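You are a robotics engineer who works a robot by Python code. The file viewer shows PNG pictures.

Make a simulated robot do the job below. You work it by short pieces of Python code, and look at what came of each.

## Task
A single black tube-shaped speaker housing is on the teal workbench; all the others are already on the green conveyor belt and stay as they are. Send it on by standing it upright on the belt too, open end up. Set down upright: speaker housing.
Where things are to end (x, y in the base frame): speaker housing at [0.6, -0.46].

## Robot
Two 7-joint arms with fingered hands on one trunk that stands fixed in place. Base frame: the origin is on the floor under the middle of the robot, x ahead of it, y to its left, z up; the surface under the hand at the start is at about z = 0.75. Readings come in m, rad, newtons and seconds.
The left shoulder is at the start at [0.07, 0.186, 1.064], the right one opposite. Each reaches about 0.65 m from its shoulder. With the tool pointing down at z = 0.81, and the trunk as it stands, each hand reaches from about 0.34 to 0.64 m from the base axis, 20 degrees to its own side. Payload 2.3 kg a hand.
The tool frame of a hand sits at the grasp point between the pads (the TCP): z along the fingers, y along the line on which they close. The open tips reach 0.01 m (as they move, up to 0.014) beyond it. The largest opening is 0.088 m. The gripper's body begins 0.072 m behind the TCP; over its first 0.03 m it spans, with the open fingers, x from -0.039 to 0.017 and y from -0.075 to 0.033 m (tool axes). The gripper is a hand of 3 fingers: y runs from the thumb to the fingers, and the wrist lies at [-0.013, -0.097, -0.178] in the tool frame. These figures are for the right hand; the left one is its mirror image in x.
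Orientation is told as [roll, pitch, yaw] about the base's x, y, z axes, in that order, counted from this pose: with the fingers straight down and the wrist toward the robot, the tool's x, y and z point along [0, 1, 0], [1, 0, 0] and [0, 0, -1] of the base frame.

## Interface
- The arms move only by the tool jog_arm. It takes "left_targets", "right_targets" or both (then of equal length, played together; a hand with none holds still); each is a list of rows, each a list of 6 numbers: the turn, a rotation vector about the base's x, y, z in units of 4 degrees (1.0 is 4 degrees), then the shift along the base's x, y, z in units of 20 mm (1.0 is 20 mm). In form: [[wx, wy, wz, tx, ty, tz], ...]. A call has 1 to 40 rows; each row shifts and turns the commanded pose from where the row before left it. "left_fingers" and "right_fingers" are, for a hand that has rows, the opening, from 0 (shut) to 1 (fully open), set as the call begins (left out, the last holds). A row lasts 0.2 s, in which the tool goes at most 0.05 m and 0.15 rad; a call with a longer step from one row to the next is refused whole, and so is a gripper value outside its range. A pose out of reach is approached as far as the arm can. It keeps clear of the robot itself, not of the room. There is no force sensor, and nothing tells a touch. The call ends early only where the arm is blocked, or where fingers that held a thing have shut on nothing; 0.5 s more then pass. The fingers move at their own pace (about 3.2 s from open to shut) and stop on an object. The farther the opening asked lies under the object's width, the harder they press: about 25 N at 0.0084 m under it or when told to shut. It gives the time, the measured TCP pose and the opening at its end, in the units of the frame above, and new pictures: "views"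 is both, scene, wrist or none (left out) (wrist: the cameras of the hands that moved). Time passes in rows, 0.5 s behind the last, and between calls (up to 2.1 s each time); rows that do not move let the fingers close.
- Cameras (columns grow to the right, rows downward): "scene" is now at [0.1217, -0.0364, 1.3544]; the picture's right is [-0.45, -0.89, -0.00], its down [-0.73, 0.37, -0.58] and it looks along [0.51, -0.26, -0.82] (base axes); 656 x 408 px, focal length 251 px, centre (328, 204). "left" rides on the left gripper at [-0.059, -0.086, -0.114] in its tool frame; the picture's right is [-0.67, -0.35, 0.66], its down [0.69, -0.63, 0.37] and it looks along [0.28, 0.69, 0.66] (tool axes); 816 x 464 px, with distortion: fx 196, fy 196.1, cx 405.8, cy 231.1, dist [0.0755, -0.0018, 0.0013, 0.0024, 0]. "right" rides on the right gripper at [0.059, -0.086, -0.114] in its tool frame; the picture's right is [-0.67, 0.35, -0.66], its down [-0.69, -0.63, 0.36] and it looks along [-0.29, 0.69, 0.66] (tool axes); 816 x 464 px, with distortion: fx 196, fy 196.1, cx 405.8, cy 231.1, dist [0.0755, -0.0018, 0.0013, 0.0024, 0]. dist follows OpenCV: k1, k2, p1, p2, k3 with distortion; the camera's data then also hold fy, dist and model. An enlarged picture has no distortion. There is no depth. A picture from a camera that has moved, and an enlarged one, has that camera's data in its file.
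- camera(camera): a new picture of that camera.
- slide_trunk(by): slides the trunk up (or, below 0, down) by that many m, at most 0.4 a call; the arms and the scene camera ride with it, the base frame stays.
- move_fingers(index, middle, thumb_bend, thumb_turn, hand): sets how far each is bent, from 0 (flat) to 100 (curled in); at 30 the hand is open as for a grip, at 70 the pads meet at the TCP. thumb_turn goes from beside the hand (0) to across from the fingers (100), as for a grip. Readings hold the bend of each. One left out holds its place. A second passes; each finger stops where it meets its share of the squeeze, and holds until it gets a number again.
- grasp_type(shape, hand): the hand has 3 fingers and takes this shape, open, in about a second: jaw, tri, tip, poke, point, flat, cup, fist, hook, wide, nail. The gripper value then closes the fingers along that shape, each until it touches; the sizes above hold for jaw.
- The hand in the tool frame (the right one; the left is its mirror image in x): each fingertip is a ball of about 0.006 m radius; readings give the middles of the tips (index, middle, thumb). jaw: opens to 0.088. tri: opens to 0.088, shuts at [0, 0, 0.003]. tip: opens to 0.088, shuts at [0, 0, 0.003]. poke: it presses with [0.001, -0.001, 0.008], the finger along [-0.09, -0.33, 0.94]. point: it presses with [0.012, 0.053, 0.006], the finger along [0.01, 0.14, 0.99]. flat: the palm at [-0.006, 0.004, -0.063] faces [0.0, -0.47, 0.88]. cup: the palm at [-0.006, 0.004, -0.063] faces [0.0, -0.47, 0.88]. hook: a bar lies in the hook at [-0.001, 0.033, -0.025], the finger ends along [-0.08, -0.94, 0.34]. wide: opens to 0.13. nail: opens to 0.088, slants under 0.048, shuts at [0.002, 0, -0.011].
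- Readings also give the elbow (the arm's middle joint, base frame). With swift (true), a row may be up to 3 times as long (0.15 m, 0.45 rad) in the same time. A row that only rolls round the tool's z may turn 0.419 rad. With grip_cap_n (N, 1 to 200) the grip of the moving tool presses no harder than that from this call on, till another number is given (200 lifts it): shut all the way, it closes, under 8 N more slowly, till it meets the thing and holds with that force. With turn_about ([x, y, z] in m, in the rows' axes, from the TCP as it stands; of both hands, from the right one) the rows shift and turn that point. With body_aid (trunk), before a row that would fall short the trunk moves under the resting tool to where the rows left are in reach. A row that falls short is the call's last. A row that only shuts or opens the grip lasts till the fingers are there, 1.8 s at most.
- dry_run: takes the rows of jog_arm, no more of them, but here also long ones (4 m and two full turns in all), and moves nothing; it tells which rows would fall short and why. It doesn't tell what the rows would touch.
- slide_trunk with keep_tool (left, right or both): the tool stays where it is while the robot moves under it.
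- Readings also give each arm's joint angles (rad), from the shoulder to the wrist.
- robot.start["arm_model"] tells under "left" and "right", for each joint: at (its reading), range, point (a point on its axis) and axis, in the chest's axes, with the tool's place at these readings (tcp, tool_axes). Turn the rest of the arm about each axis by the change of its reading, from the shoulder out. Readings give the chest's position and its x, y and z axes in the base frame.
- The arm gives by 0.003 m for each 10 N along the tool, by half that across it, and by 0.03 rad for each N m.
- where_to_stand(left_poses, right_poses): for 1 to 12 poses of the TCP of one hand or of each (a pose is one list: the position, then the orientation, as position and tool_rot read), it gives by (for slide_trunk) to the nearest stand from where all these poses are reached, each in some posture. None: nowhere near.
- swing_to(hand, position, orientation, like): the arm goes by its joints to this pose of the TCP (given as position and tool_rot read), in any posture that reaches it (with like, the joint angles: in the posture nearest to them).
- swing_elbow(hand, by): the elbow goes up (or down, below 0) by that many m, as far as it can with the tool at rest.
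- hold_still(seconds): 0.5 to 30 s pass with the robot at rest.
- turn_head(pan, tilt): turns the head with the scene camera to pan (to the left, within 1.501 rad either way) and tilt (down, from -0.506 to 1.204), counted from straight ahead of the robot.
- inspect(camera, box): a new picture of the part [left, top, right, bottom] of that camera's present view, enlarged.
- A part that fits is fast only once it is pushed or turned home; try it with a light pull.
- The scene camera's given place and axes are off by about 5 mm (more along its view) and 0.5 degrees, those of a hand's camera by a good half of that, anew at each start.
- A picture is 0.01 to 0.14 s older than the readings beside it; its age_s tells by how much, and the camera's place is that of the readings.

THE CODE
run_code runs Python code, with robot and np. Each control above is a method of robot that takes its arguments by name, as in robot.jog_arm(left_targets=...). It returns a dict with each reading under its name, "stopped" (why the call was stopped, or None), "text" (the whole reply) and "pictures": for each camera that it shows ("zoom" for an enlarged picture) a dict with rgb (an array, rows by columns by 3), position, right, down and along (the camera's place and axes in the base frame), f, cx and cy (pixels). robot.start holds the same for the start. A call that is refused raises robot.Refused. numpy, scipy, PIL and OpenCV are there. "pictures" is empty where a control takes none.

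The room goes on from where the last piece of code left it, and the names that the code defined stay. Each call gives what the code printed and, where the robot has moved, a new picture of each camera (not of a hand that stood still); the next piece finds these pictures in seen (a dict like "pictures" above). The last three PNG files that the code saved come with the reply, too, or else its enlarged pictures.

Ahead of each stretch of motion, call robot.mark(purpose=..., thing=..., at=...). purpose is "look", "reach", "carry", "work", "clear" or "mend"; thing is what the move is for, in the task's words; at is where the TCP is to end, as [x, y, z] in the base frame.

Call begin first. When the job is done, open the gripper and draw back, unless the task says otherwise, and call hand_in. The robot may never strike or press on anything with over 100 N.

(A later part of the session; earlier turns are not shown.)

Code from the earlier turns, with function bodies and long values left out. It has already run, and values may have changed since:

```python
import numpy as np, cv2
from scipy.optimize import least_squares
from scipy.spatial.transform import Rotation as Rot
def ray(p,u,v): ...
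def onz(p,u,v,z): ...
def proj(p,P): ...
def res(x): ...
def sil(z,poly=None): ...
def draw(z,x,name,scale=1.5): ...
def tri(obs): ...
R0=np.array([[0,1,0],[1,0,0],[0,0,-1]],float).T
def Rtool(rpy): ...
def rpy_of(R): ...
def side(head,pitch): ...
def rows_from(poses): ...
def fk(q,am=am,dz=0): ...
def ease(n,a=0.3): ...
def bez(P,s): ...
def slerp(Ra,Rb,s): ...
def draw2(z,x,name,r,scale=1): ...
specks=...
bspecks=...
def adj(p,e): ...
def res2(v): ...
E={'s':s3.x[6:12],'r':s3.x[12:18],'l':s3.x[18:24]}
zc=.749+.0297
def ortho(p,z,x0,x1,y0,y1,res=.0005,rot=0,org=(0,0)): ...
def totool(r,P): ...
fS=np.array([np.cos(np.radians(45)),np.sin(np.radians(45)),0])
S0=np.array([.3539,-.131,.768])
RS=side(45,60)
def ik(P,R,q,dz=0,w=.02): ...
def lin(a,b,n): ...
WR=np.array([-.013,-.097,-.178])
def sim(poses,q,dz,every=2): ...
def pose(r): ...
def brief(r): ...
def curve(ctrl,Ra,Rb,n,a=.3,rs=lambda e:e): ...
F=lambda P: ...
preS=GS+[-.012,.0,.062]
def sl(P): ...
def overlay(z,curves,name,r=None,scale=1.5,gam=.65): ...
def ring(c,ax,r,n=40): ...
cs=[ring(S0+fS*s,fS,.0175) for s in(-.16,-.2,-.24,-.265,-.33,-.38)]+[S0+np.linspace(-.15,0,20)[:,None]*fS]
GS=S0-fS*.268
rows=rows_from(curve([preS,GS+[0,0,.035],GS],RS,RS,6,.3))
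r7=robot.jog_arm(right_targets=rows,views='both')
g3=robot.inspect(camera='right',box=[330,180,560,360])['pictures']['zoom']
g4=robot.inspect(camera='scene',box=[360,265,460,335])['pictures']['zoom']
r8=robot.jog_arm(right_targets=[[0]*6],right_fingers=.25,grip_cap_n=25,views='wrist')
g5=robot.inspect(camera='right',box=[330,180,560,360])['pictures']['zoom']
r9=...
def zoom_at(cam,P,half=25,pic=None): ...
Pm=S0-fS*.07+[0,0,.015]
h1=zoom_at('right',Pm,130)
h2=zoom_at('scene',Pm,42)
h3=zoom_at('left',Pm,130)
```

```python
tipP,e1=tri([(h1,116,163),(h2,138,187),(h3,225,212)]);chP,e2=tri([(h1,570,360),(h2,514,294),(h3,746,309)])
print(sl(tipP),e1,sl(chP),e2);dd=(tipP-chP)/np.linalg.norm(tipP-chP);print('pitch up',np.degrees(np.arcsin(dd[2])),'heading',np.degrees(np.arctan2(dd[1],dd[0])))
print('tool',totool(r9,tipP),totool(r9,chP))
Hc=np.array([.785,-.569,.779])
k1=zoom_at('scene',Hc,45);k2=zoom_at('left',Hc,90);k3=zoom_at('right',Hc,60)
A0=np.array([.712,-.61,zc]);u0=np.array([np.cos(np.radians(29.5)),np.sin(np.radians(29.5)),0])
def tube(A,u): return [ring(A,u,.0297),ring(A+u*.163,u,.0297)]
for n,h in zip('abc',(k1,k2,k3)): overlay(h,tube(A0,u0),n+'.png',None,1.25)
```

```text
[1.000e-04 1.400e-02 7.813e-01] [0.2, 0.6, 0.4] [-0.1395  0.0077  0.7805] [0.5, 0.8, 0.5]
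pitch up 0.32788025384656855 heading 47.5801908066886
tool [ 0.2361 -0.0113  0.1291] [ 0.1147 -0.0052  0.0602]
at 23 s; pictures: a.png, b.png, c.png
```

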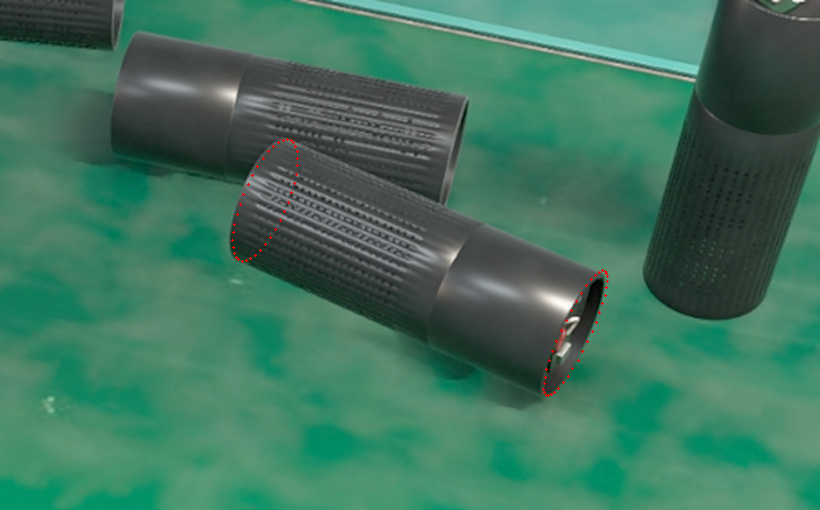

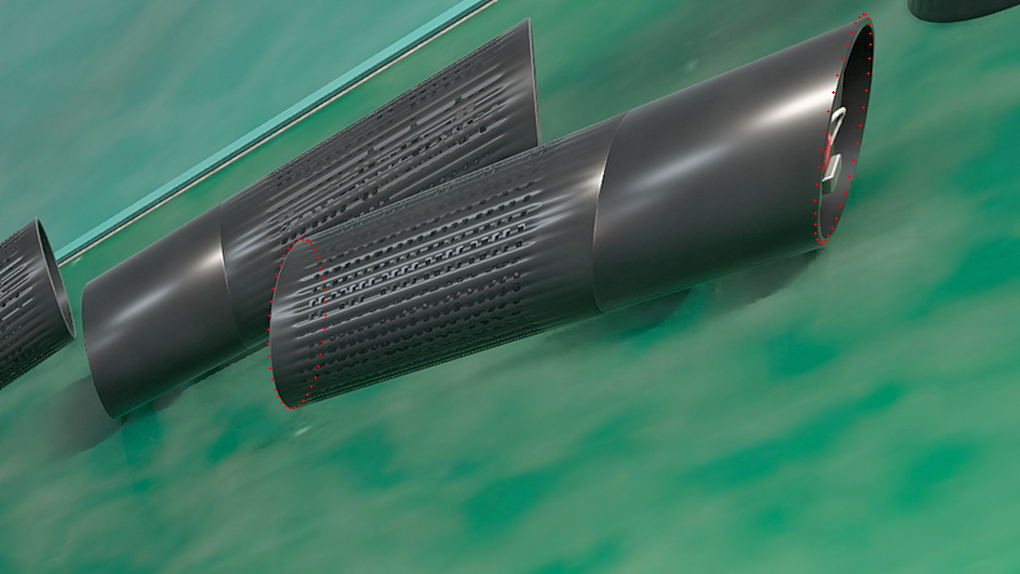

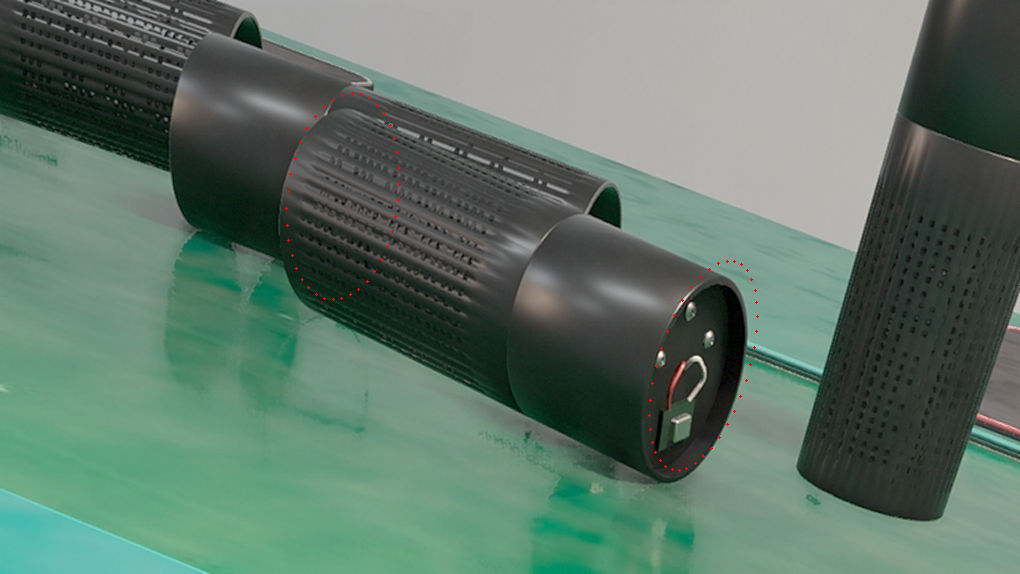

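```python
tipT=totool(r9,tipP);dT=totool(r9,tipP)-totool(r9,chP);dT/=np.linalg.norm(dT)
def Rrake(h,pitch,roll):
    l=-np.array([0,1,0.]);l=l-dT*(l@dT);l/=np.linalg.norm(l);B=np.stack([dT,l,np.cross(dT,l)],1)
    return Rot.from_euler('ZYX',[h,pitch,roll],degrees=True).as_matrix()@B.T
def rake(A,u,a,D,h,pitch,roll,press=.002):
    R=Rrake(h,pitch,roll);d=R@dT;n=np.array([-u[1],u[0],0])
    N=np.cross(d,u);N/=np.linalg.norm(N);N*=np.sign(N[2])
    C=A+u*a+N*(.0297+.002-press);tip=C+d*D/abs(d@n)
    return tip-R@tipT,R,tip
sh=np.array([.073,-.186])
for h,pi,ro in [(-20,5,0),(-28,5,20),(-33,5,35),(-38,5,45),(-45,5,60),(-45,3,60),(-50,5,75)]:
  for D in(.025,.035):
    P,R,tip=rake(A0,u0,.02,D,h,pi,ro);W=P+R@WR;rear=tip-(R@dT)*.42
    print(h,pi,ro,D,'wr dist %.3f z %.3f'%(np.linalg.norm(W[:2]-sh),W[2]),'tip',tip.round(3),'to standing %.3f'%(np.hypot(tip[0]-.7406,tip[1]+.7096)-.03),'rear',rear.round(2),ik(P,R,[1.5,.6,.5,.6,.8,.8,.4],-.06)[0].round(2))
cur=(GS+[0,0,.01],RS)
M1=np.array([.42,-.30,.845]);RM=Rrake(-22,0,10)
path1=curve([cur[0],cur[0]+[.02,.03,.04],[.27,-.22,.83],[.35,-.25,.84],M1],RS,RM,20,.25,rs=lambda e:np.clip((e-.15)/.85,0,1)**1.3)
for P,R in path1[::2]: print(P.round(3),'rear',(P+R@(tipT-dT*.385)).round(3),(P+R@(tipT-dT*.42)).round(3),'tip',(P+R@tipT).round(3))
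print(robot.dry_run(right_targets=rows_from(path1))['text'])
```

```text
-20 5 0 0.025 wr dist 0.449 z 0.981 tip [ 0.762 -0.614  0.805] to standing 0.068 rear [ 0.37 -0.47  0.84] [ 1.57  0.59  1.    0.22  1.4   1.11 -1.22]
-20 5 0 0.035 wr dist 0.462 z 0.979 tip [ 0.774 -0.619  0.804] to standing 0.067 rear [ 0.38 -0.48  0.84] [ 1.56  0.58  1.    0.21  1.39  1.08 -1.21]
-28 5 20 0.025 wr dist 0.459 z 1.007 tip [ 0.757 -0.617  0.806] to standing 0.064 rear [ 0.39 -0.42  0.84] [ 1.61  0.61  1.17  0.21  1.55  1.22 -1.14]
-28 5 20 0.035 wr dist 0.470 z 1.006 tip [ 0.768 -0.622  0.805] to standing 0.061 rear [ 0.4  -0.43  0.84] [ 1.6   0.61  1.17  0.21  1.55  1.18 -1.13]
-33 5 35 0.025 wr dist 0.460 z 1.013 tip [ 0.754 -0.618  0.806] to standing 0.063 rear [ 0.4  -0.39  0.84] [ 1.62  0.65  1.29  0.21  1.66  1.23 -1.07]
-33 5 35 0.035 wr dist 0.471 z 1.012 tip [ 0.764 -0.624  0.805] to standing 0.059 rear [ 0.41 -0.4   0.84] [ 1.61  0.65  1.29  0.21  1.66  1.2  -1.07]
-38 5 45 0.025 wr dist 0.457 z 1.011 tip [ 0.752 -0.619  0.806] to standing 0.061 rear [ 0.42 -0.36  0.84] [ 1.6   0.66  1.37  0.21  1.74  1.22 -0.97]
-38 5 45 0.035 wr dist 0.467 z 1.010 tip [ 0.761 -0.626  0.805] to standing 0.056 rear [ 0.43 -0.37  0.84] [ 1.59  0.66  1.37  0.21  1.74  1.19 -0.97]
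-45 5 60 0.025 wr dist 0.447 z 0.997 tip [ 0.749 -0.621  0.806] to standing 0.059 rear [ 0.45 -0.32  0.84] [ 1.56  0.67  1.49  0.22  1.85  1.14 -0.84]
-45 5 60 0.035 wr dist 0.457 z 0.996 tip [ 0.756 -0.628  0.805] to standing 0.053 rear [ 0.46 -0.33  0.84] [ 1.55  0.67  1.5   0.21  1.84  1.12 -0.84]
-45 3 60 0.025 wr dist 0.440 z 0.986 tip [ 0.749 -0.62   0.807] to standing 0.060 rear [ 0.45 -0.32  0.83] [ 1.54  0.69  1.48  0.28  1.85  1.1  -0.81]
-45 3 60 0.035 wr dist 0.450 z 0.985 tip [ 0.756 -0.627  0.806] to standing 0.054 rear [ 0.46 -0.33  0.83] [ 1.52  0.67  1.5   0.22  1.85  1.08 -0.85]
-50 5 75 0.025 wr dist 0.434 z 0.973 tip [ 0.747 -0.622  0.806] to standing 0.058 rear [ 0.48 -0.3   0.84] [ 1.49  0.82  1.56  0.49  1.96  0.94 -0.65]
-50 5 75 0.035 wr dist 0.444 z 0.972 tip [ 0.754 -0.63   0.805] to standing 0.051 rear [ 0.48 -0.31  0.84] [ 1.47  0.69  1.65  0.22  1.97  1.   -0.8 ]
[ 0.164 -0.321  0.774] rear [ 0.087 -0.406  0.778] [ 0.063 -0.432  0.778] tip [ 0.347 -0.122  0.781]
[ 0.168 -0.316  0.78 ] rear [ 0.09  -0.402  0.783] [ 0.066 -0.427  0.783] tip [ 0.35  -0.118  0.786]
[ 0.181 -0.301  0.793] rear [ 0.104 -0.387  0.797] [ 0.08  -0.413  0.797] tip [ 0.364 -0.103  0.8  ]
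[ 0.209 -0.28   0.808] rear [ 0.126 -0.361  0.811] [ 0.101 -0.386  0.811] tip [ 0.403 -0.093  0.816]
[ 0.244 -0.264  0.82 ] rear [ 0.15  -0.332  0.821] [ 0.122 -0.352  0.821] tip [ 0.462 -0.107  0.83 ]
[ 0.282 -0.255  0.828] rear [ 0.178 -0.306  0.829] [ 0.146 -0.321  0.828] tip [ 0.525 -0.139  0.84 ]
[ 0.321 -0.256  0.835] rear [ 0.209 -0.285  0.835] [ 0.175 -0.293  0.834] tip [ 0.582 -0.191  0.847]
[ 0.359 -0.266  0.839] rear [ 0.244 -0.27   0.841] [ 0.209 -0.271  0.84 ] tip [ 0.628 -0.259  0.851]
[ 0.393 -0.283  0.843] rear [ 0.279 -0.262  0.845] [ 0.245 -0.255  0.845] tip [ 0.657 -0.335  0.851]
[ 0.413 -0.295  0.845] rear [ 0.304 -0.258  0.848] [ 0.271 -0.247  0.848] tip [ 0.667 -0.385  0.85 ]
[ 0.42  -0.3    0.845] rear [ 0.312 -0.258  0.849] [ 0.28  -0.245  0.849] tip [ 0.669 -0.402  0.849]
every row is in reach
right fingertips at the last pose, as now bent (base frame): [[0.416, -0.32, 0.842], [0.405, -0.313, 0.835], [0.428, -0.279, 0.847]]
at 23 s; pictures: scene
```

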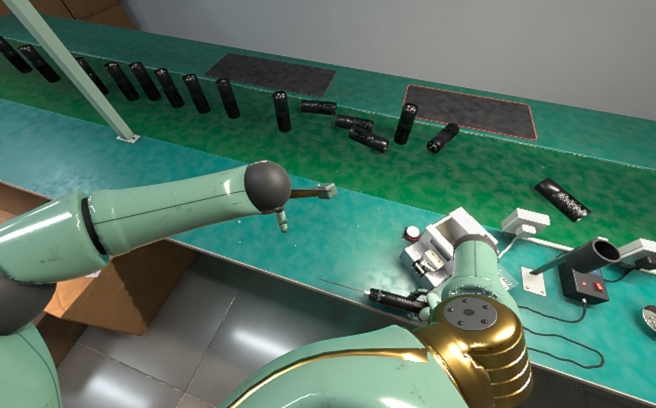

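```python
robot.mark(purpose='mend',thing='speaker housing, raked back with the screwdriver',at=F(M1))
r10=robot.jog_arm(right_targets=rows_from(path1),views='both');brief(r10);cur=path1[-1]
def sd_curves(r):
    P,R=pose(r);tip=P+R@tipT;d=R@dT
    return [tip-np.linspace(0,.14,15)[:,None]*d]+[ring(tip-d*s,d,.0175) for s in(.16,.24,.38)]
overlay(adj(r10['pictures']['right'],E['r']),sd_curves(r10),'a.png',r10,1.5)
overlay(adj(robot.inspect(camera='scene',box=[290,140,620,380])['pictures']['zoom'],E['s']),sd_curves(r10),'b.png',r10,1.5)
```

```text
t 27.2 stopped None 
 pos [0.4194, -0.2994, 0.8443] rot [0.504, 0.176, -1.999] open 0.0268 [58.0, 58.0, 58.0, 100.0] 
 tips [[0.005, 0.0209, 0.0029], [-0.0085, 0.0192, 0.0027], [-0.0013, -0.0225, 0.0019]] 
 q [1.372, 0.674, 0.96, 1.574, 0.89, 1.363, 0.323] elbow [0.2537, -0.3132, 1.1577] chest [0.0079, -0.0035, 1.2058]
at 28 s; pictures: scene, right, a.png, b.png
```

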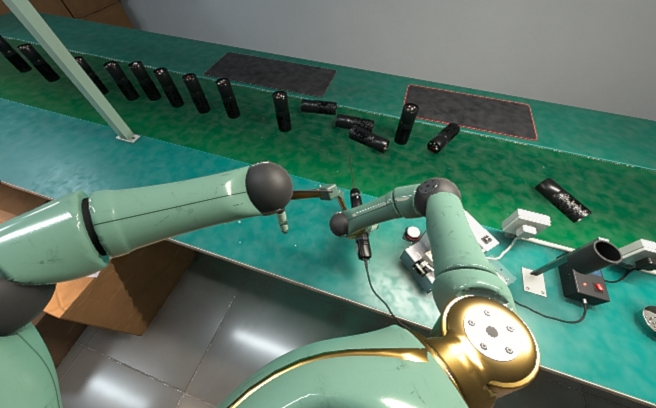

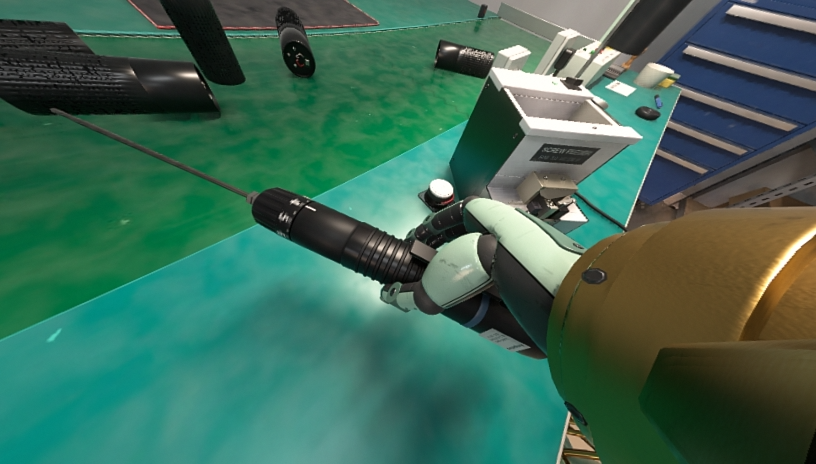

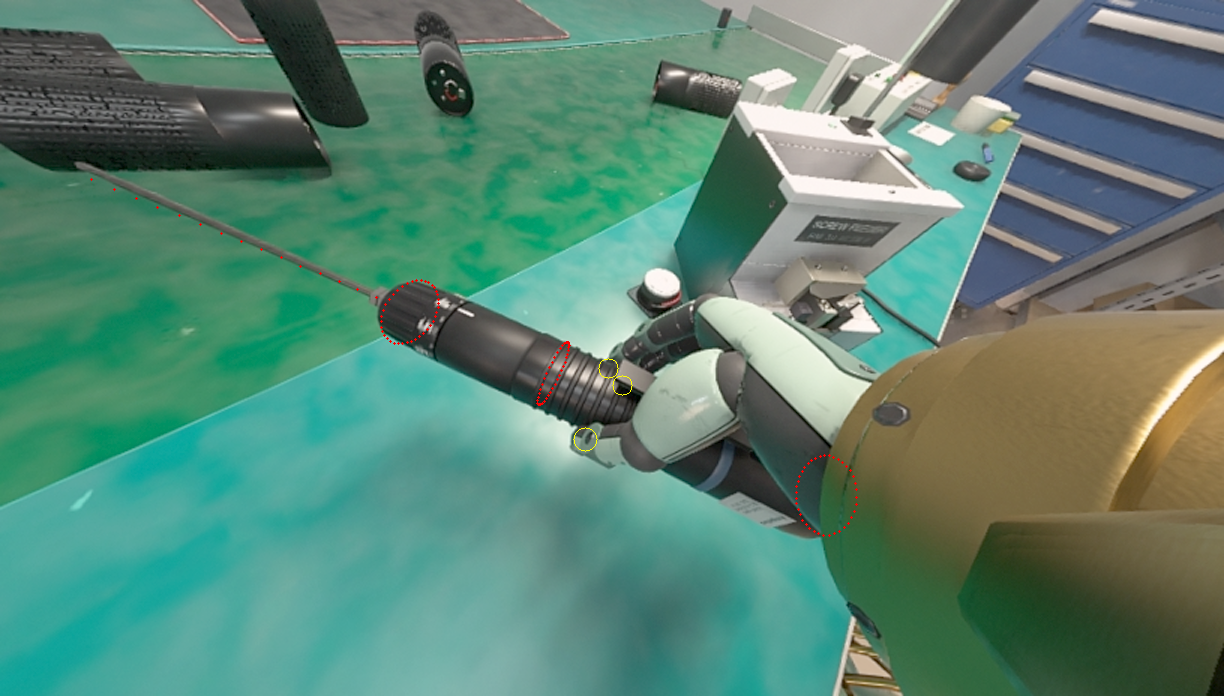

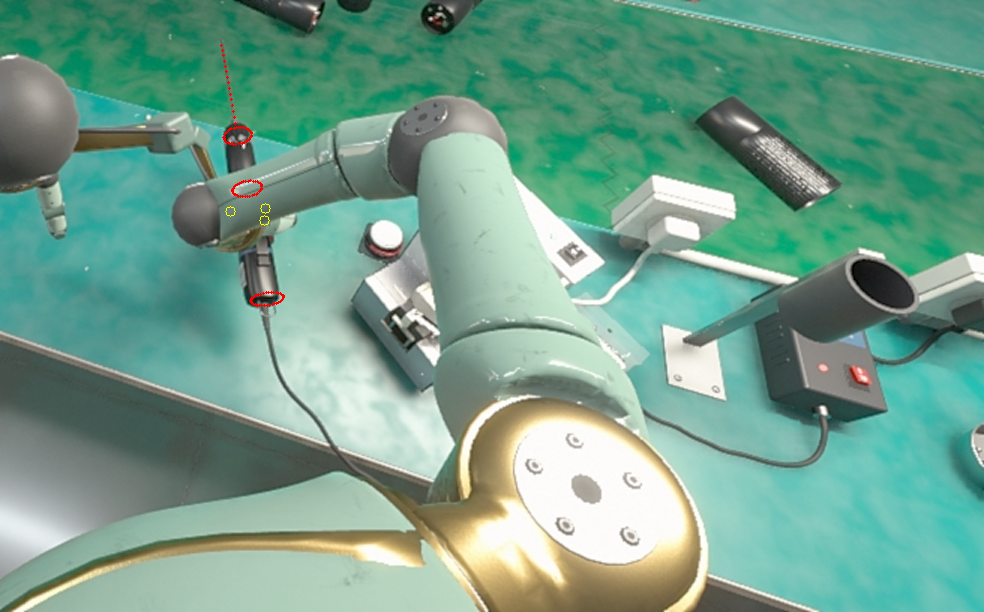

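```python
for ro in(-50,-25,0,45,60,70,80):
  for pi in(0,3):
    best=None
    for h in range(-65,5,2):
        for D in np.arange(.07,0,-.002):
            P,R,tip=rake(A0,u0,.016,D,h,pi,ro);W=P+R@WR
            if np.linalg.norm(W[:2]-sh)<.438:
                if best is None or D>best[0]: best=(D,h,P,R,tip,W)
                break
    D,h,P,R,tip,W=best
    print(ro,pi,'D %.3f'%D,'h',h,'wrist z %.3f'%W[2],'tip',tip.round(3),'to standing %.3f'%(np.hypot(tip[0]-.7406,tip[1]+.7096)-.03),'rear',(tip-R@dT*.42).round(2),ik(P,R,[1.5,.6,.5,.6,.8,.8,.4],-.08)[0].round(2))
P1,R1,tip1=rake(A0,u0,.016,.04,-49,1,65)
M2=P1-np.array([.085,-.055,0])+[0,0,.035]
path2=curve([cur[0],M2],cur[1],R1,13,.3)
lrows=rows_from(curve([[.4,-.07,1.1],[.38,.13,1.12]],R0,Rot.from_euler('z',20,degrees=True).as_matrix()@R0,13,.3))
print(M2,robot.dry_run(right_targets=rows_from(path2),left_targets=lrows)['text'])
```

```text
-50 0 D 0.044 h -11 wrist z 0.823 tip [ 0.792 -0.615  0.808] to standing 0.078 rear [ 0.38 -0.53  0.81] [ 1.29  0.48  0.46  0.21  0.88  0.99 -0.66]
-50 3 D 0.042 h -11 wrist z 0.839 tip [ 0.791 -0.617  0.805] to standing 0.076 rear [ 0.38 -0.54  0.83] [ 1.32  0.48  0.48  0.21  0.9   0.98 -0.76]
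-25 0 D 0.040 h -13 wrist z 0.896 tip [ 0.784 -0.615  0.808] to standing 0.074 rear [ 0.37 -0.52  0.81] [ 1.44  0.54  0.73  0.22  1.14  0.92 -0.95]
-25 3 D 0.034 h -15 wrist z 0.912 tip [ 0.774 -0.617  0.806] to standing 0.069 rear [ 0.37 -0.51  0.83] [ 1.48  0.52  0.74  0.23  1.16  1.01 -1.03]
0 0 D 0.030 h -21 wrist z 0.953 tip [ 0.762 -0.616  0.808] to standing 0.066 rear [ 0.37 -0.47  0.81] [ 1.62  0.64  0.91  0.4   1.38  1.09 -1.02]
0 3 D 0.024 h -19 wrist z 0.970 tip [ 0.757 -0.614  0.807] to standing 0.067 rear [ 0.36 -0.48  0.83] [ 1.66  0.67  0.93  0.39  1.39  1.12 -1.15]
45 0 D 0.026 h -41 wrist z 0.982 tip [ 0.747 -0.62   0.808] to standing 0.060 rear [ 0.43 -0.34  0.81] [ 1.63  0.71  1.28  0.42  1.71  1.14 -0.76]
45 3 D 0.016 h -41 wrist z 1.000 tip [ 0.74  -0.615  0.807] to standing 0.065 rear [ 0.42 -0.34  0.83] [ 1.67  0.7   1.29  0.39  1.72  1.24 -0.79]
60 0 D 0.034 h -49 wrist z 0.969 tip [ 0.749 -0.628  0.808] to standing 0.052 rear [ 0.47 -0.31  0.81] [ 1.56  0.69  1.41  0.38  1.8   1.02 -0.63]
60 3 D 0.024 h -47 wrist z 0.986 tip [ 0.744 -0.622  0.807] to standing 0.058 rear [ 0.46 -0.31  0.83] [ 1.61  0.74  1.41  0.42  1.82  1.11 -0.67]
70 0 D 0.042 h -53 wrist z 0.953 tip [ 0.751 -0.636  0.808] to standing 0.044 rear [ 0.5  -0.3   0.81] [ 1.5   0.69  1.52  0.34  1.86  0.91 -0.61]
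70 3 D 0.032 h -53 wrist z 0.970 tip [ 0.746 -0.629  0.807] to standing 0.051 rear [ 0.49 -0.29  0.83] [ 1.55  0.72  1.49  0.4   1.87  0.98 -0.56]
80 0 D 0.050 h -57 wrist z 0.934 tip [ 0.753 -0.644  0.808] to standing 0.037 rear [ 0.52 -0.29  0.81] [ 1.43  0.66  1.64  0.28  1.93  0.78 -0.63]
80 3 D 0.042 h -57 wrist z 0.950 tip [ 0.75  -0.639  0.806] to standing 0.041 rear [ 0.52 -0.29  0.83] [ 1.47  0.69  1.61  0.34  1.93  0.84 -0.56]
[ 0.49436349 -0.37250292  0.8459972 ] every row is in reach
left fingertips at the last pose, as now bent (base frame): [[0.427, 0.143, 1.12], [0.423, 0.157, 1.119], [0.332, 0.114, 1.121]]
right fingertips at the last pose, as now bent (base frame): [[0.489, -0.381, 0.828], [0.487, -0.368, 0.827], [0.502, -0.366, 0.866]]
at 28 s; pictures: scene
```

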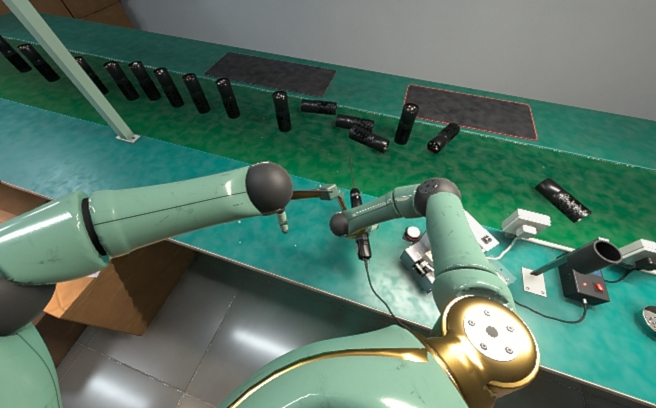

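```python
P1,R1,tip1=rake(A0,u0,.016,.037,-50,1,66)
M2=P1-np.array([.07,-.06,0])+[0,0,.03]
path2=curve([cur[0],M2],cur[1],R1,13,.3)
d=robot.dry_run(right_targets=rows_from(path2),left_targets=lrows);print(d['text'])
if d['text'].startswith('every row'):
    robot.mark(purpose='mend',thing='speaker housing, raked back with the screwdriver',at=F(P1))
    r11=robot.jog_arm(right_targets=rows_from(path2),left_targets=lrows);brief(r11);cur=path2[-1]
    if r11['stopped'] is None:
        r12=robot.slide_trunk(by=-.22,keep_tool='right');brief(r12)
        P,R=pose(r12);Pm=P+R@(tipT-dT*.07)
        h1=zoom_at('right',Pm,150);h2=zoom_at('scene',Pm,55);h3=zoom_at('left',Pm,100)
        for n,h in zip('abc',(h1,h2,h3)): overlay(h,sd_curves(r12)+tube(A0,u0),n+'.png',None,1)
```

```text
every row is in reach
left fingertips at the last pose, as now bent (base frame): [[0.427, 0.143, 1.12], [0.423, 0.157, 1.119], [0.332, 0.114, 1.121]]
right fingertips at the last pose, as now bent (base frame): [[0.506, -0.371, 0.823], [0.503, -0.357, 0.822], [0.518, -0.356, 0.862]]
t 31.5 stopped None 
 pos [0.5076, -0.3629, 0.8421] rot [0.374, 1.145, -2.594] open 0.0268 [55.0, 59.0, 57.0, 100.0] 
 tips [[0.005, 0.0213, 0.0042], [-0.0101, 0.019, 0.0031], [-0.0003, -0.0212, 0.0022]] 
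 q [1.143, 0.93, 1.258, 1.089, 1.3, 0.353, 0.22] elbow [0.208, -0.3561, 1.1329] chest [0.0069, -0.0021, 1.204]
t 35.3 stopped None 
 pos [0.5077, -0.3611, 0.843] rot [0.375, 1.145, -2.594] open 0.0267 [55.0, 59.0, 58.0, 100.0] 
 tips [[0.005, 0.0213, 0.0042], [-0.0101, 0.019, 0.0031], [-0.0008, -0.0214, 0.0021]] 
 q [1.724, 1.246, 1.443, 1.576, 1.398, 1.082, 0.134] elbow [0.1638, -0.3949, 0.9951] chest [0.0059, -0.0023, 0.9843]
Traceback (most recent call last):
  File "code28", line 12, in <module>
    h1=zoom_at('right',Pm,150);h2=zoom_at('scene',Pm,55);h3=zoom_at('left',Pm,100)
                                                            ~~~~~~~^^^^^^^^^^^^^^^
  File "code23", line 6, in zoom_at
    return adj(robot.inspect(camera=cam,box=b)['pictures']['zoom'],E[cam[0]])
               ~~~~~~~~~~~~~^^^^^^^^^^^^^^^^^^
Refused: 1456623551 is not a number from 0 to 464
at 35 s; pictures: scene, right, left, 096_zoom.png, 098_zoom.png
```

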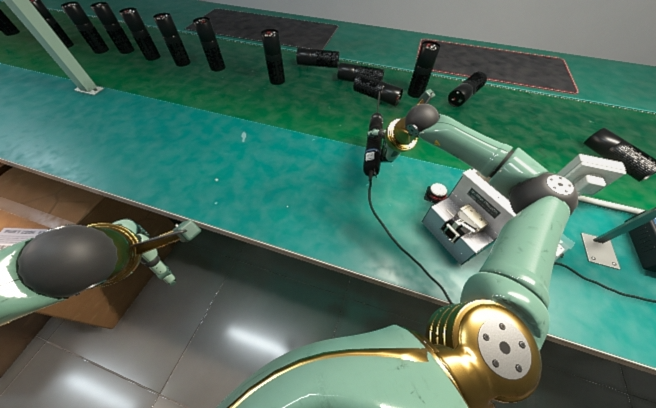

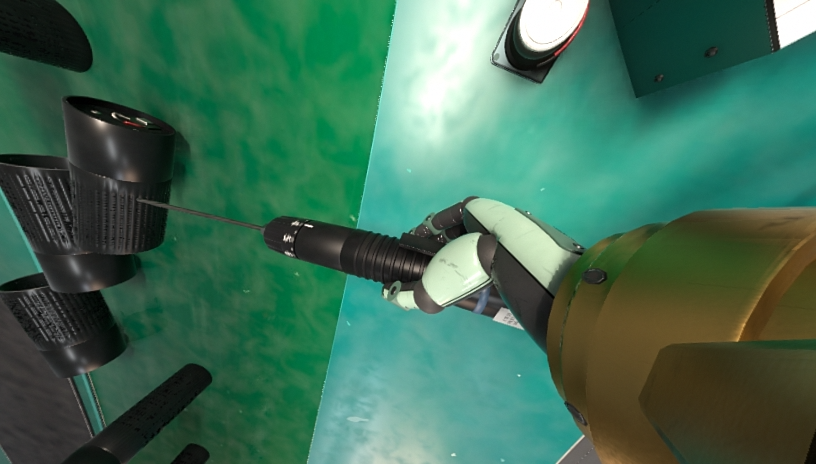

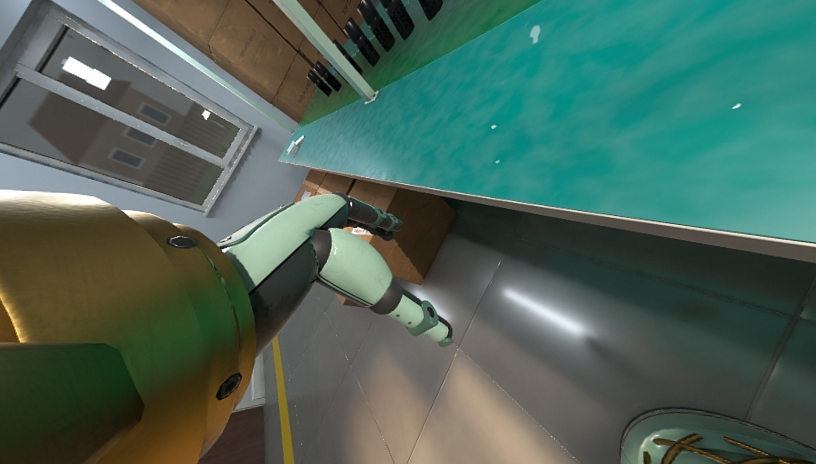

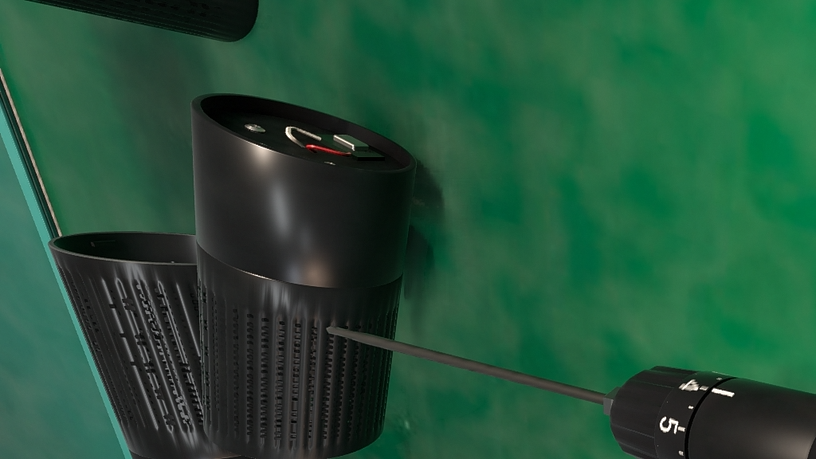

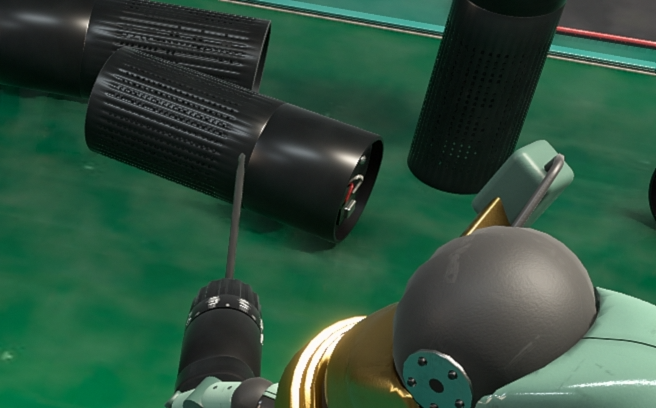

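```python
def setbit(r,ot,oc):
    global tipT,dT
    tp,e1=tri(ot);cp,e2=tri(oc);dd=(tp-cp)/np.linalg.norm(tp-cp)
    tipT=totool(r,tp);dT=totool(r,tp)-totool(r,cp);L=np.linalg.norm(dT);dT/=L
    print('tip',tp,e1,'chuck',cp,e2,'len %.4f'%L,'pitch up %.1f heading %.1f'%(np.degrees(np.arcsin(dd[2])),np.degrees(np.arctan2(dd[1],dd[0]))),'\ntipT',tipT,np.linalg.norm(tipT),'dT',dT.round(3),'axis at grip',(tipT-dT*(tipT@dT)).round(4))
setbit(r12,[(h1,327,329),(h2,242,153)],[(h1,607,400),(h2,229,280)])
overlay(h1,sd_curves(r12)+tube(A0,u0),'a.png',None,1.25);overlay(h2,sd_curves(r12)+tube(A0,u0),'b.png',r12,1.25)
g8=adj(robot.inspect(camera='right',box=[330,180,560,360])['pictures']['zoom'],E['r']);overlay(g8,sd_curves(r12),'c.png',r12,1.25)
```

```text
tip [ 0.7145 -0.5232  0.8197] [1.4, 1.4] chuck [ 0.6064 -0.4427  0.8351] [2.3, 2.3] len 0.1357 pitch up -6.5 heading -36.7 
tipT [ 0.1947 -0.0168  0.1772] 0.2637994882481769 dT [ 0.716 -0.049  0.696] axis at grip [ 0.0058 -0.0038 -0.0062]
at 35 s; pictures: a.png, b.png, c.png
```

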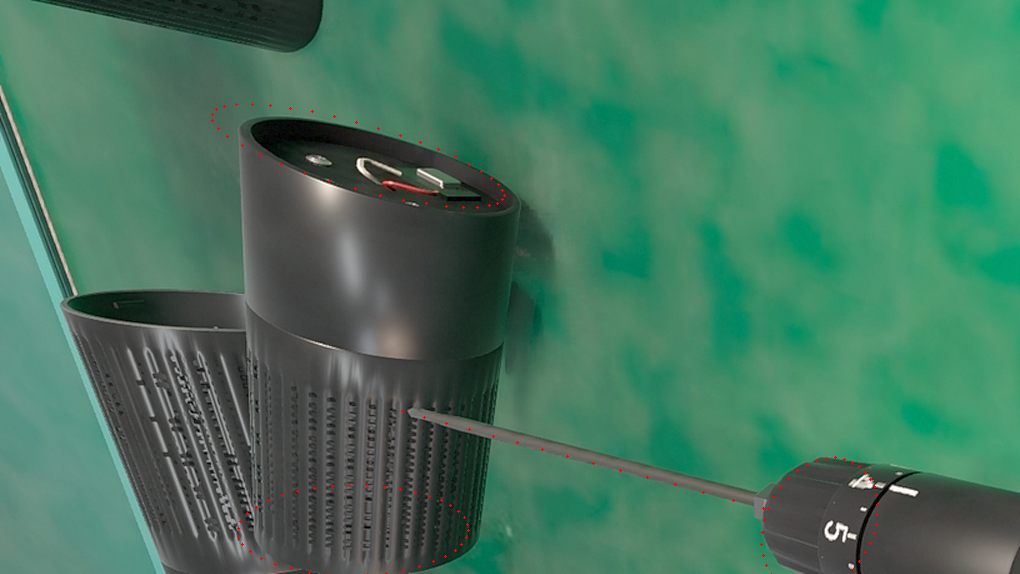

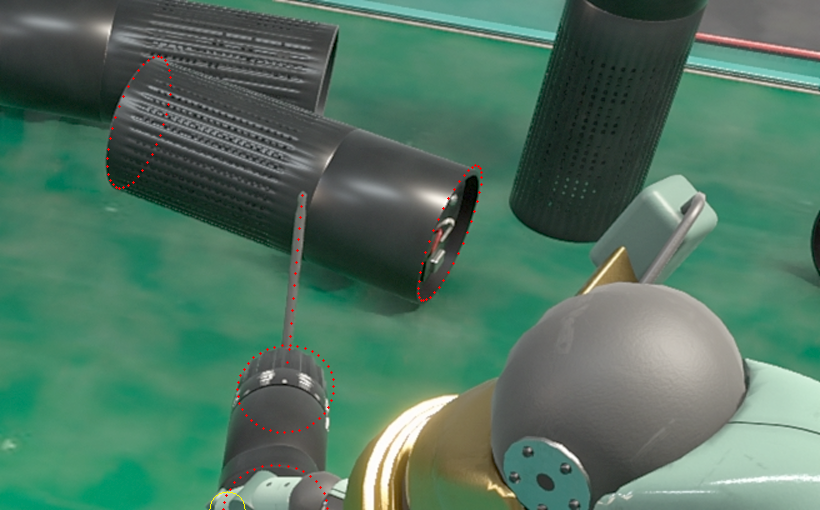

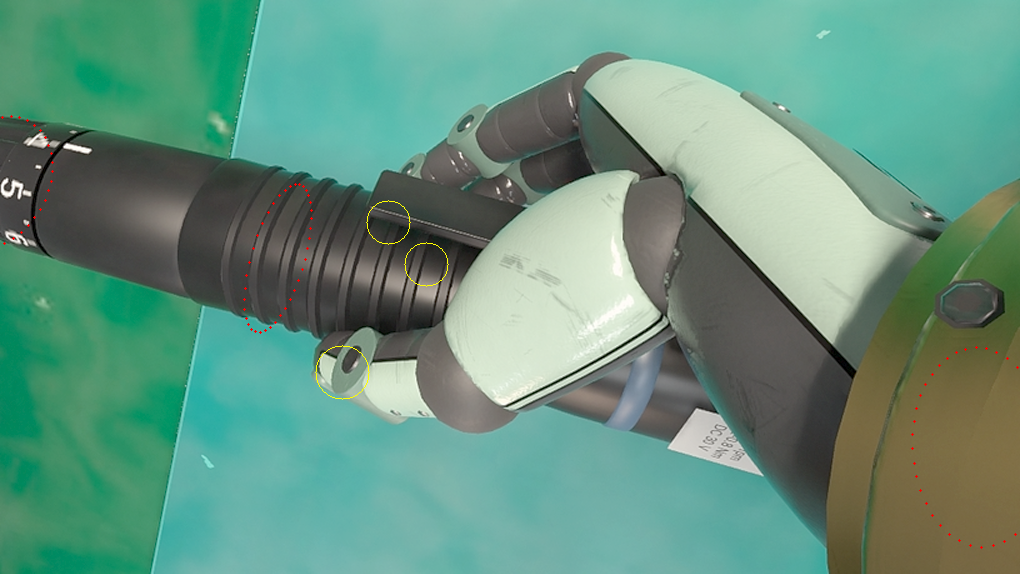

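```python
SP=[np.mean([onz(adj(p,E[c]),u,w,.7493) for c,p,u,w in s_],0) for s_ in specks+bspecks]
print(np.round(SP,4))
rp=adj(robot.camera(camera='right')['pictures']['right'],E['r'])
print(proj(rp,np.array(SP)).round(1))
def lever_pts(r):
    P,R=pose(r);l=-np.array([0,1,0.]);l=l-dT*(l@dT);l/=np.linalg.norm(l);u=np.cross(dT,l)
    return np.array([P+R@(tipT-dT*.2665+l*a+u*.029) for a in np.linspace(-.0056,.0056,6)])
overlay(rp,[ring(p,[0,0,1],.008,16) for p in SP]+tube(A0,u0)+[ring([.7406,-.7096,.749],[0,0,1],.0297)],'a.png',r12,2)
overlay(g8,[lever_pts(r12)],'b.png',r12,1)
```

```text
[[ 0.4538 -0.3282  0.7493]
 [ 0.3723 -0.3435  0.7493]
 [ 0.4814 -0.4276  0.7493]
 [ 0.5739 -0.4113  0.7493]
 [ 0.7011 -0.3776  0.7493]
 [ 0.8    -0.3899  0.7493]]
[[470.6 235.2]
 [545.1 189.2]
 [409.4 169.3]
 [352.4 218.2]
 [296.9 275.1]
 [246.1 291.7]]
at 35 s; pictures: a.png, b.png
```

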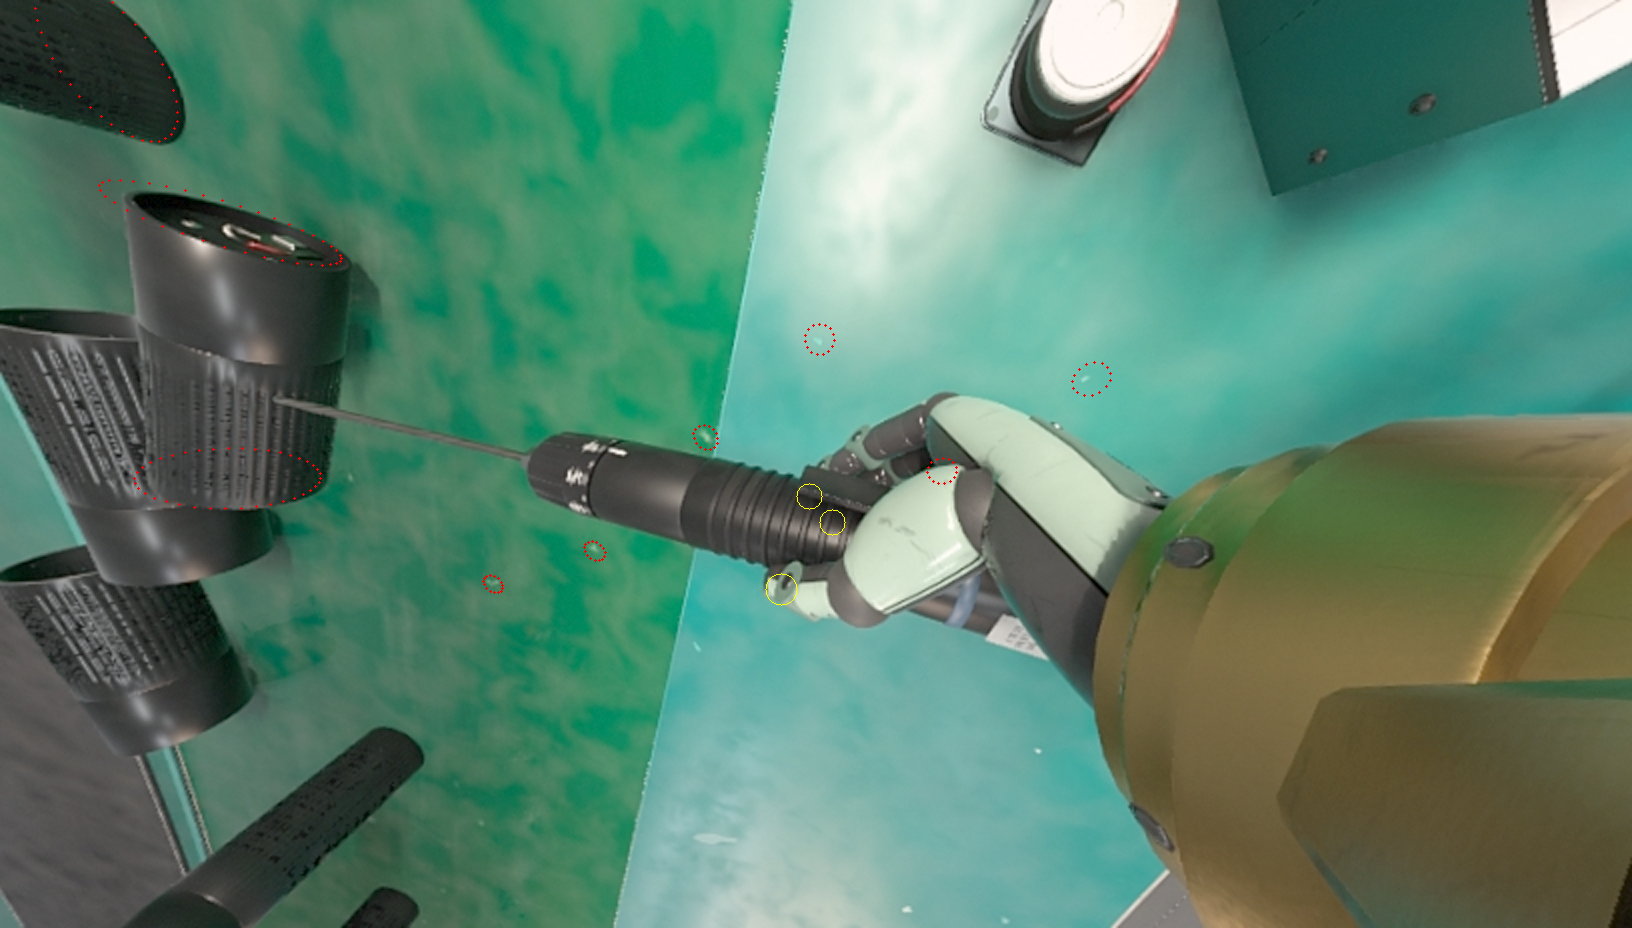

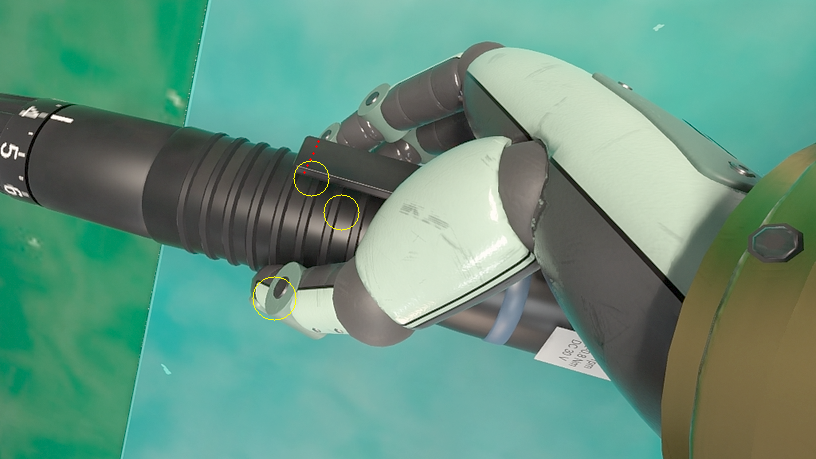

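```python
def fit_tube(obs,A,hd,obs2=[],rfree=False):
    def f(v):
        u=np.array([np.cos(v[3]),np.sin(v[3]),0]);o=[]
        for ob,c in((obs,v[:3]),(obs2,v[:3]+u*.163)):
            for p,s,pts in ob:
                Q=proj(p,ring(c,u,v[4],720));k=np.linalg.norm(proj(p,c+p['right']*.001)-proj(p,c))
                for q in np.array(pts)/s:
                    a,b=Q[:-1],Q[1:];t=np.clip(((q-a)*(b-a)).sum(1)/((b-a)**2).sum(1),0,1);o.append(np.linalg.norm(a+(b-a)*t[:,None]-q,axis=1).min()/k)
        return np.r_[o,(v[4]-.0297)/(.002 if rfree else .0001),(v[3]-np.radians(hd))/.1]
    s=least_squares(f,[*A,np.radians(hd),.0297],x_scale=[.001,.001,.001,.01,.001]);print(s.x[:3].round(4),'hd %.1f r %.4f rms %.2f'%(np.degrees(s.x[3]),s.x[4],np.sqrt((s.fun**2).mean())));return s.x
ob=[(h1,1.25,[(239,128),(262,117),(340,122),(430,146),(495,180),(520,205),(480,213),(400,203),(320,178),(262,150)]),(h2,1.25,[(478,178),(474,215),(455,265),(425,301),(417,290),(425,250),(450,198),(470,175)]),(k2,1.25,[(866,17),(873,40),(860,140),(838,215),(822,244),(818,225),(830,130),(850,50)]),(k3,1.25,[(722,277),(747,320),(735,405),(700,462),(667,481),(643,440),(655,360),(685,300)])]
ob2=[(h2,1.25,[(110,185),(108,150),(125,100),(150,60)]),(k2,1.25,[(293,408),(272,370),(272,310),(295,242)]),(h1,1.25,[(480,540),(440,566)])]
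v=fit_tube(ob,A0,29.5,ob2,True)
```

```text
[ 0.71   -0.6077  0.7767] hd 29.0 r 0.0297 rms 1.41
at 35 s; pictures: none, as the robot has not moved
```

```python
A0=v[:3].copy();u0=np.array([np.cos(v[3]),np.sin(v[3]),0]);n0=np.array([-u0[1],u0[0],0])
gT=np.array([.003,-.002,-.004]);dT=(tipT-gT)/np.linalg.norm(tipT-gT)
for h,pi,ro,D in[(-42,4,58,.045),(-44,4,60,.05),(-46,4,64,.05),(-46,3,64,.055)]:
    P,R,tip=rake(A0,u0,.022,D,h,pi,ro);W=P+R@WR
    print(h,pi,ro,D,'wr %.3f z %.3f'%(np.linalg.norm(W[:2]-sh),W[2]),tip.round(3),'standing %.3f neighbour %.3f'%(np.hypot(tip[0]-.7406,tip[1]+.7096)-.03,np.hypot(tip[0]-.819,tip[1]+.607)),'turn',np.degrees(Rot.from_matrix(R@cur[1].T).magnitude()).round(1))
P1,R1,tip1=rake(A0,u0,.022,.048,-46,3.5,64,press=-.007)
path3=curve([cur[0],(cur[0]+P1)/2+[0,0,.008],P1+[0,0,.012],P1],cur[1],R1,9,.3)
d=robot.dry_run(right_targets=rows_from(path3)+[[0,0,0,0,0,-.6]]);print(d['text'])
if d['text'].startswith('every row'):
    r13=robot.jog_arm(right_targets=rows_from(path3));brief(r13);cur=path3[-1]
    P,R=pose(r13);Pm=P+R@(tipT-dT*.06)
    h1=zoom_at('right',Pm,130);h2=zoom_at('scene',Pm,50)
    for n,h in zip('ab',(h1,h2)): overlay(h,sd_curves(r13)+tube(A0,u0),n+'.png',None,1.25)
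```

```text
-42 4 58 0.045 wr 0.443 z 0.978 [ 0.766 -0.631  0.803] standing 0.053 neighbour 0.058 turn 10.5
-44 4 60 0.05 wr 0.447 z 0.976 [ 0.768 -0.635  0.803] standing 0.049 neighbour 0.058 turn 9.9
-46 4 64 0.05 wr 0.445 z 0.972 [ 0.766 -0.636  0.803] standing 0.048 neighbour 0.060 turn 9.5
-46 3 64 0.055 wr 0.447 z 0.966 [ 0.77  -0.639  0.803] standing 0.046 neighbour 0.059 turn 9.8
every row is in reach
right fingertips at the last pose, as now bent (base frame): [[0.578, -0.453, 0.794], [0.577, -0.438, 0.792], [0.593, -0.438, 0.83]]
t 38.2 stopped None 
 pos [0.5822, -0.444, 0.825] rot [0.509, 1.1, -2.617] open 0.0266 [56.0, 59.0, 58.0, 100.0] 
 tips [[0.005, 0.0213, 0.0042], [-0.0095, 0.0174, 0.0026], [0.0002, -0.0212, 0.0032]] 
 q [1.592, 0.771, 1.48, 0.534, 1.599, 0.99, -0.347] elbow [0.2488, -0.328, 0.9848] chest [0.0054, -0.0019, 0.9831]
at 38 s; pictures: scene, right, a.png, b.png
```

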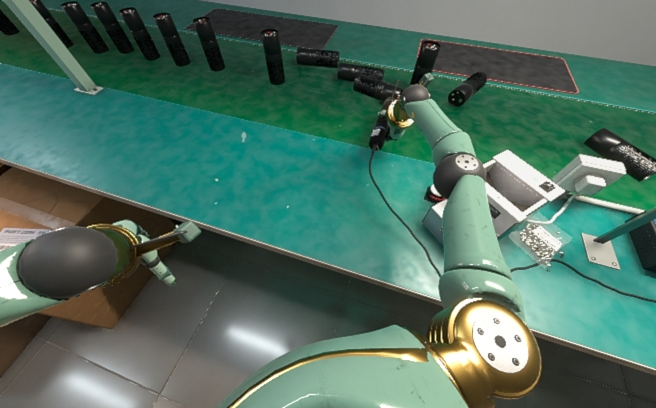

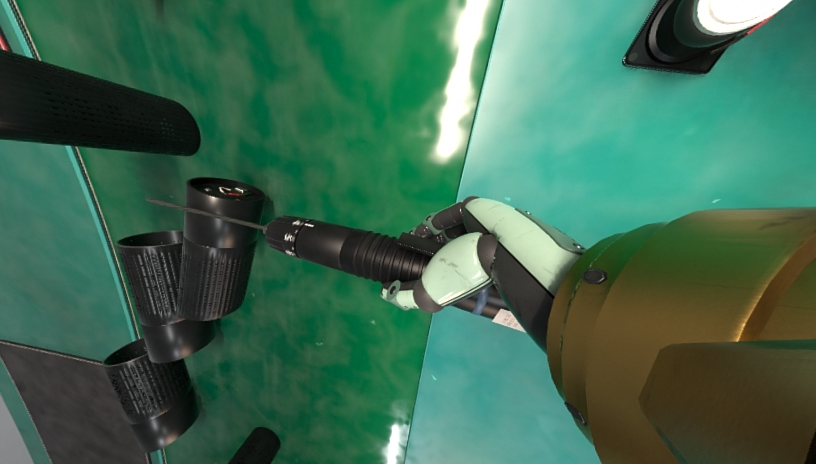

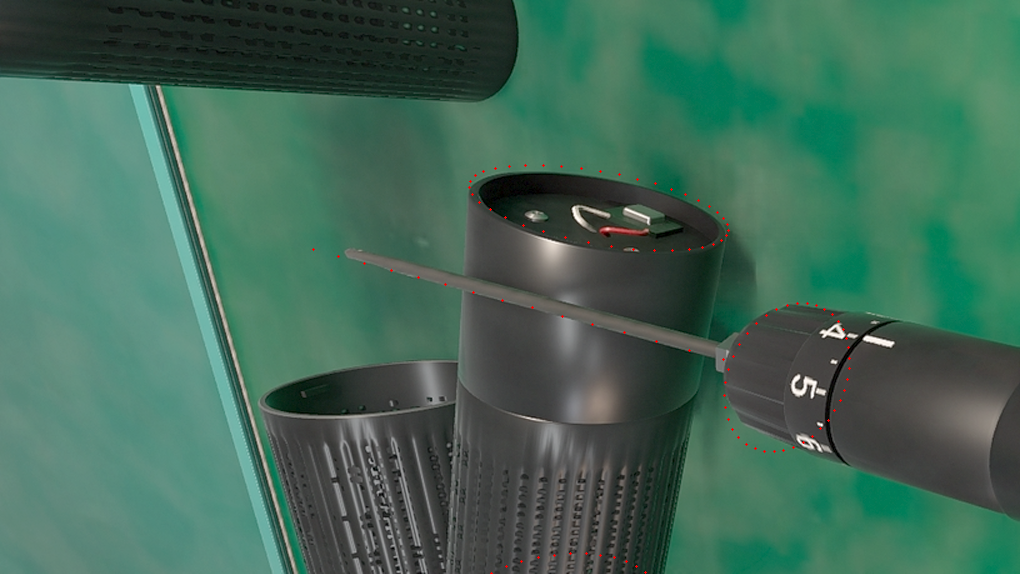

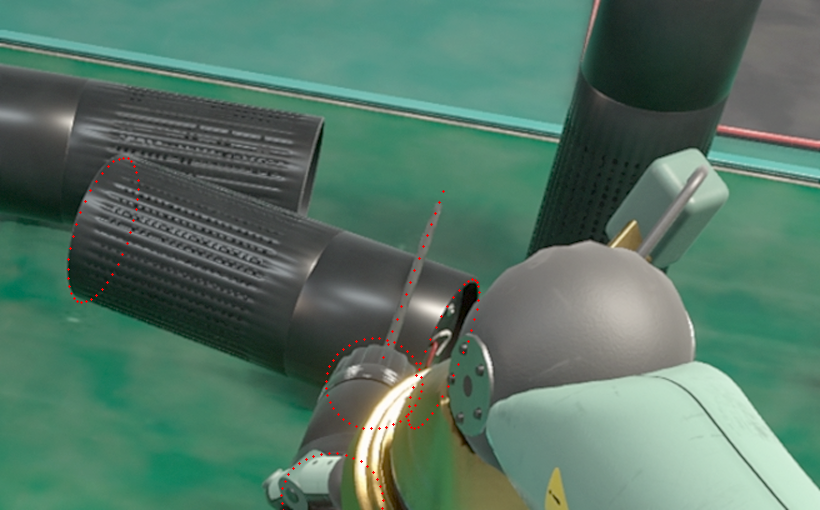

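```python
def settip(r,ot,L=.267):
    global tipT,dT
    P,R=pose(r);g=P+R@gT;t0,e=tri(ot)
    s=least_squares(lambda X:np.r_[np.concatenate([np.cross(X-p['position'],ray(p,u,w))/(.001 if p['rgb'].shape[1]>700 else .002) for p,u,w in ot]),(np.linalg.norm(X-g)-L)/.002],t0,x_scale=.001)
    tipT=R.T@(s.x-P);dT=(tipT-gT)/np.linalg.norm(tipT-gT);dd=R@dT
    print('tri',t0,e,np.linalg.norm(t0-g).round(4),'fit',s.x.round(4),'tipT',tipT.round(4),'pitch down %.1f heading %.1f'%(-np.degrees(np.arcsin(dd[2])),np.degrees(np.arctan2(dd[1],dd[0]))));return s.x,dd
def gap(tp,dd,A,u):
    N=np.cross(dd,u);N/=np.linalg.norm(N);N*=np.sign(N[2]);return (tp-A)@N-.0297-.002
tp,dd=settip(r13,[(h1,346/1.25,253/1.25),(h2,439/1.25,202/1.25)])
print('gap',gap(tp,dd,A0,u0),'D',-(tp-A0)@n0,cur[0])
```

```text
tri [ 0.7576 -0.6295  0.8115] [0.7, 0.7] 0.2561 fit [ 0.7662 -0.6353  0.8056] tipT [ 0.1932 -0.0115  0.1827] pitch down 5.0 heading -45.3
gap 0.0017939452835088587 D 0.05143640741449869 [ 0.58447899 -0.4428334   0.82435081]
at 38 s; pictures: none, as the robot has not moved
```

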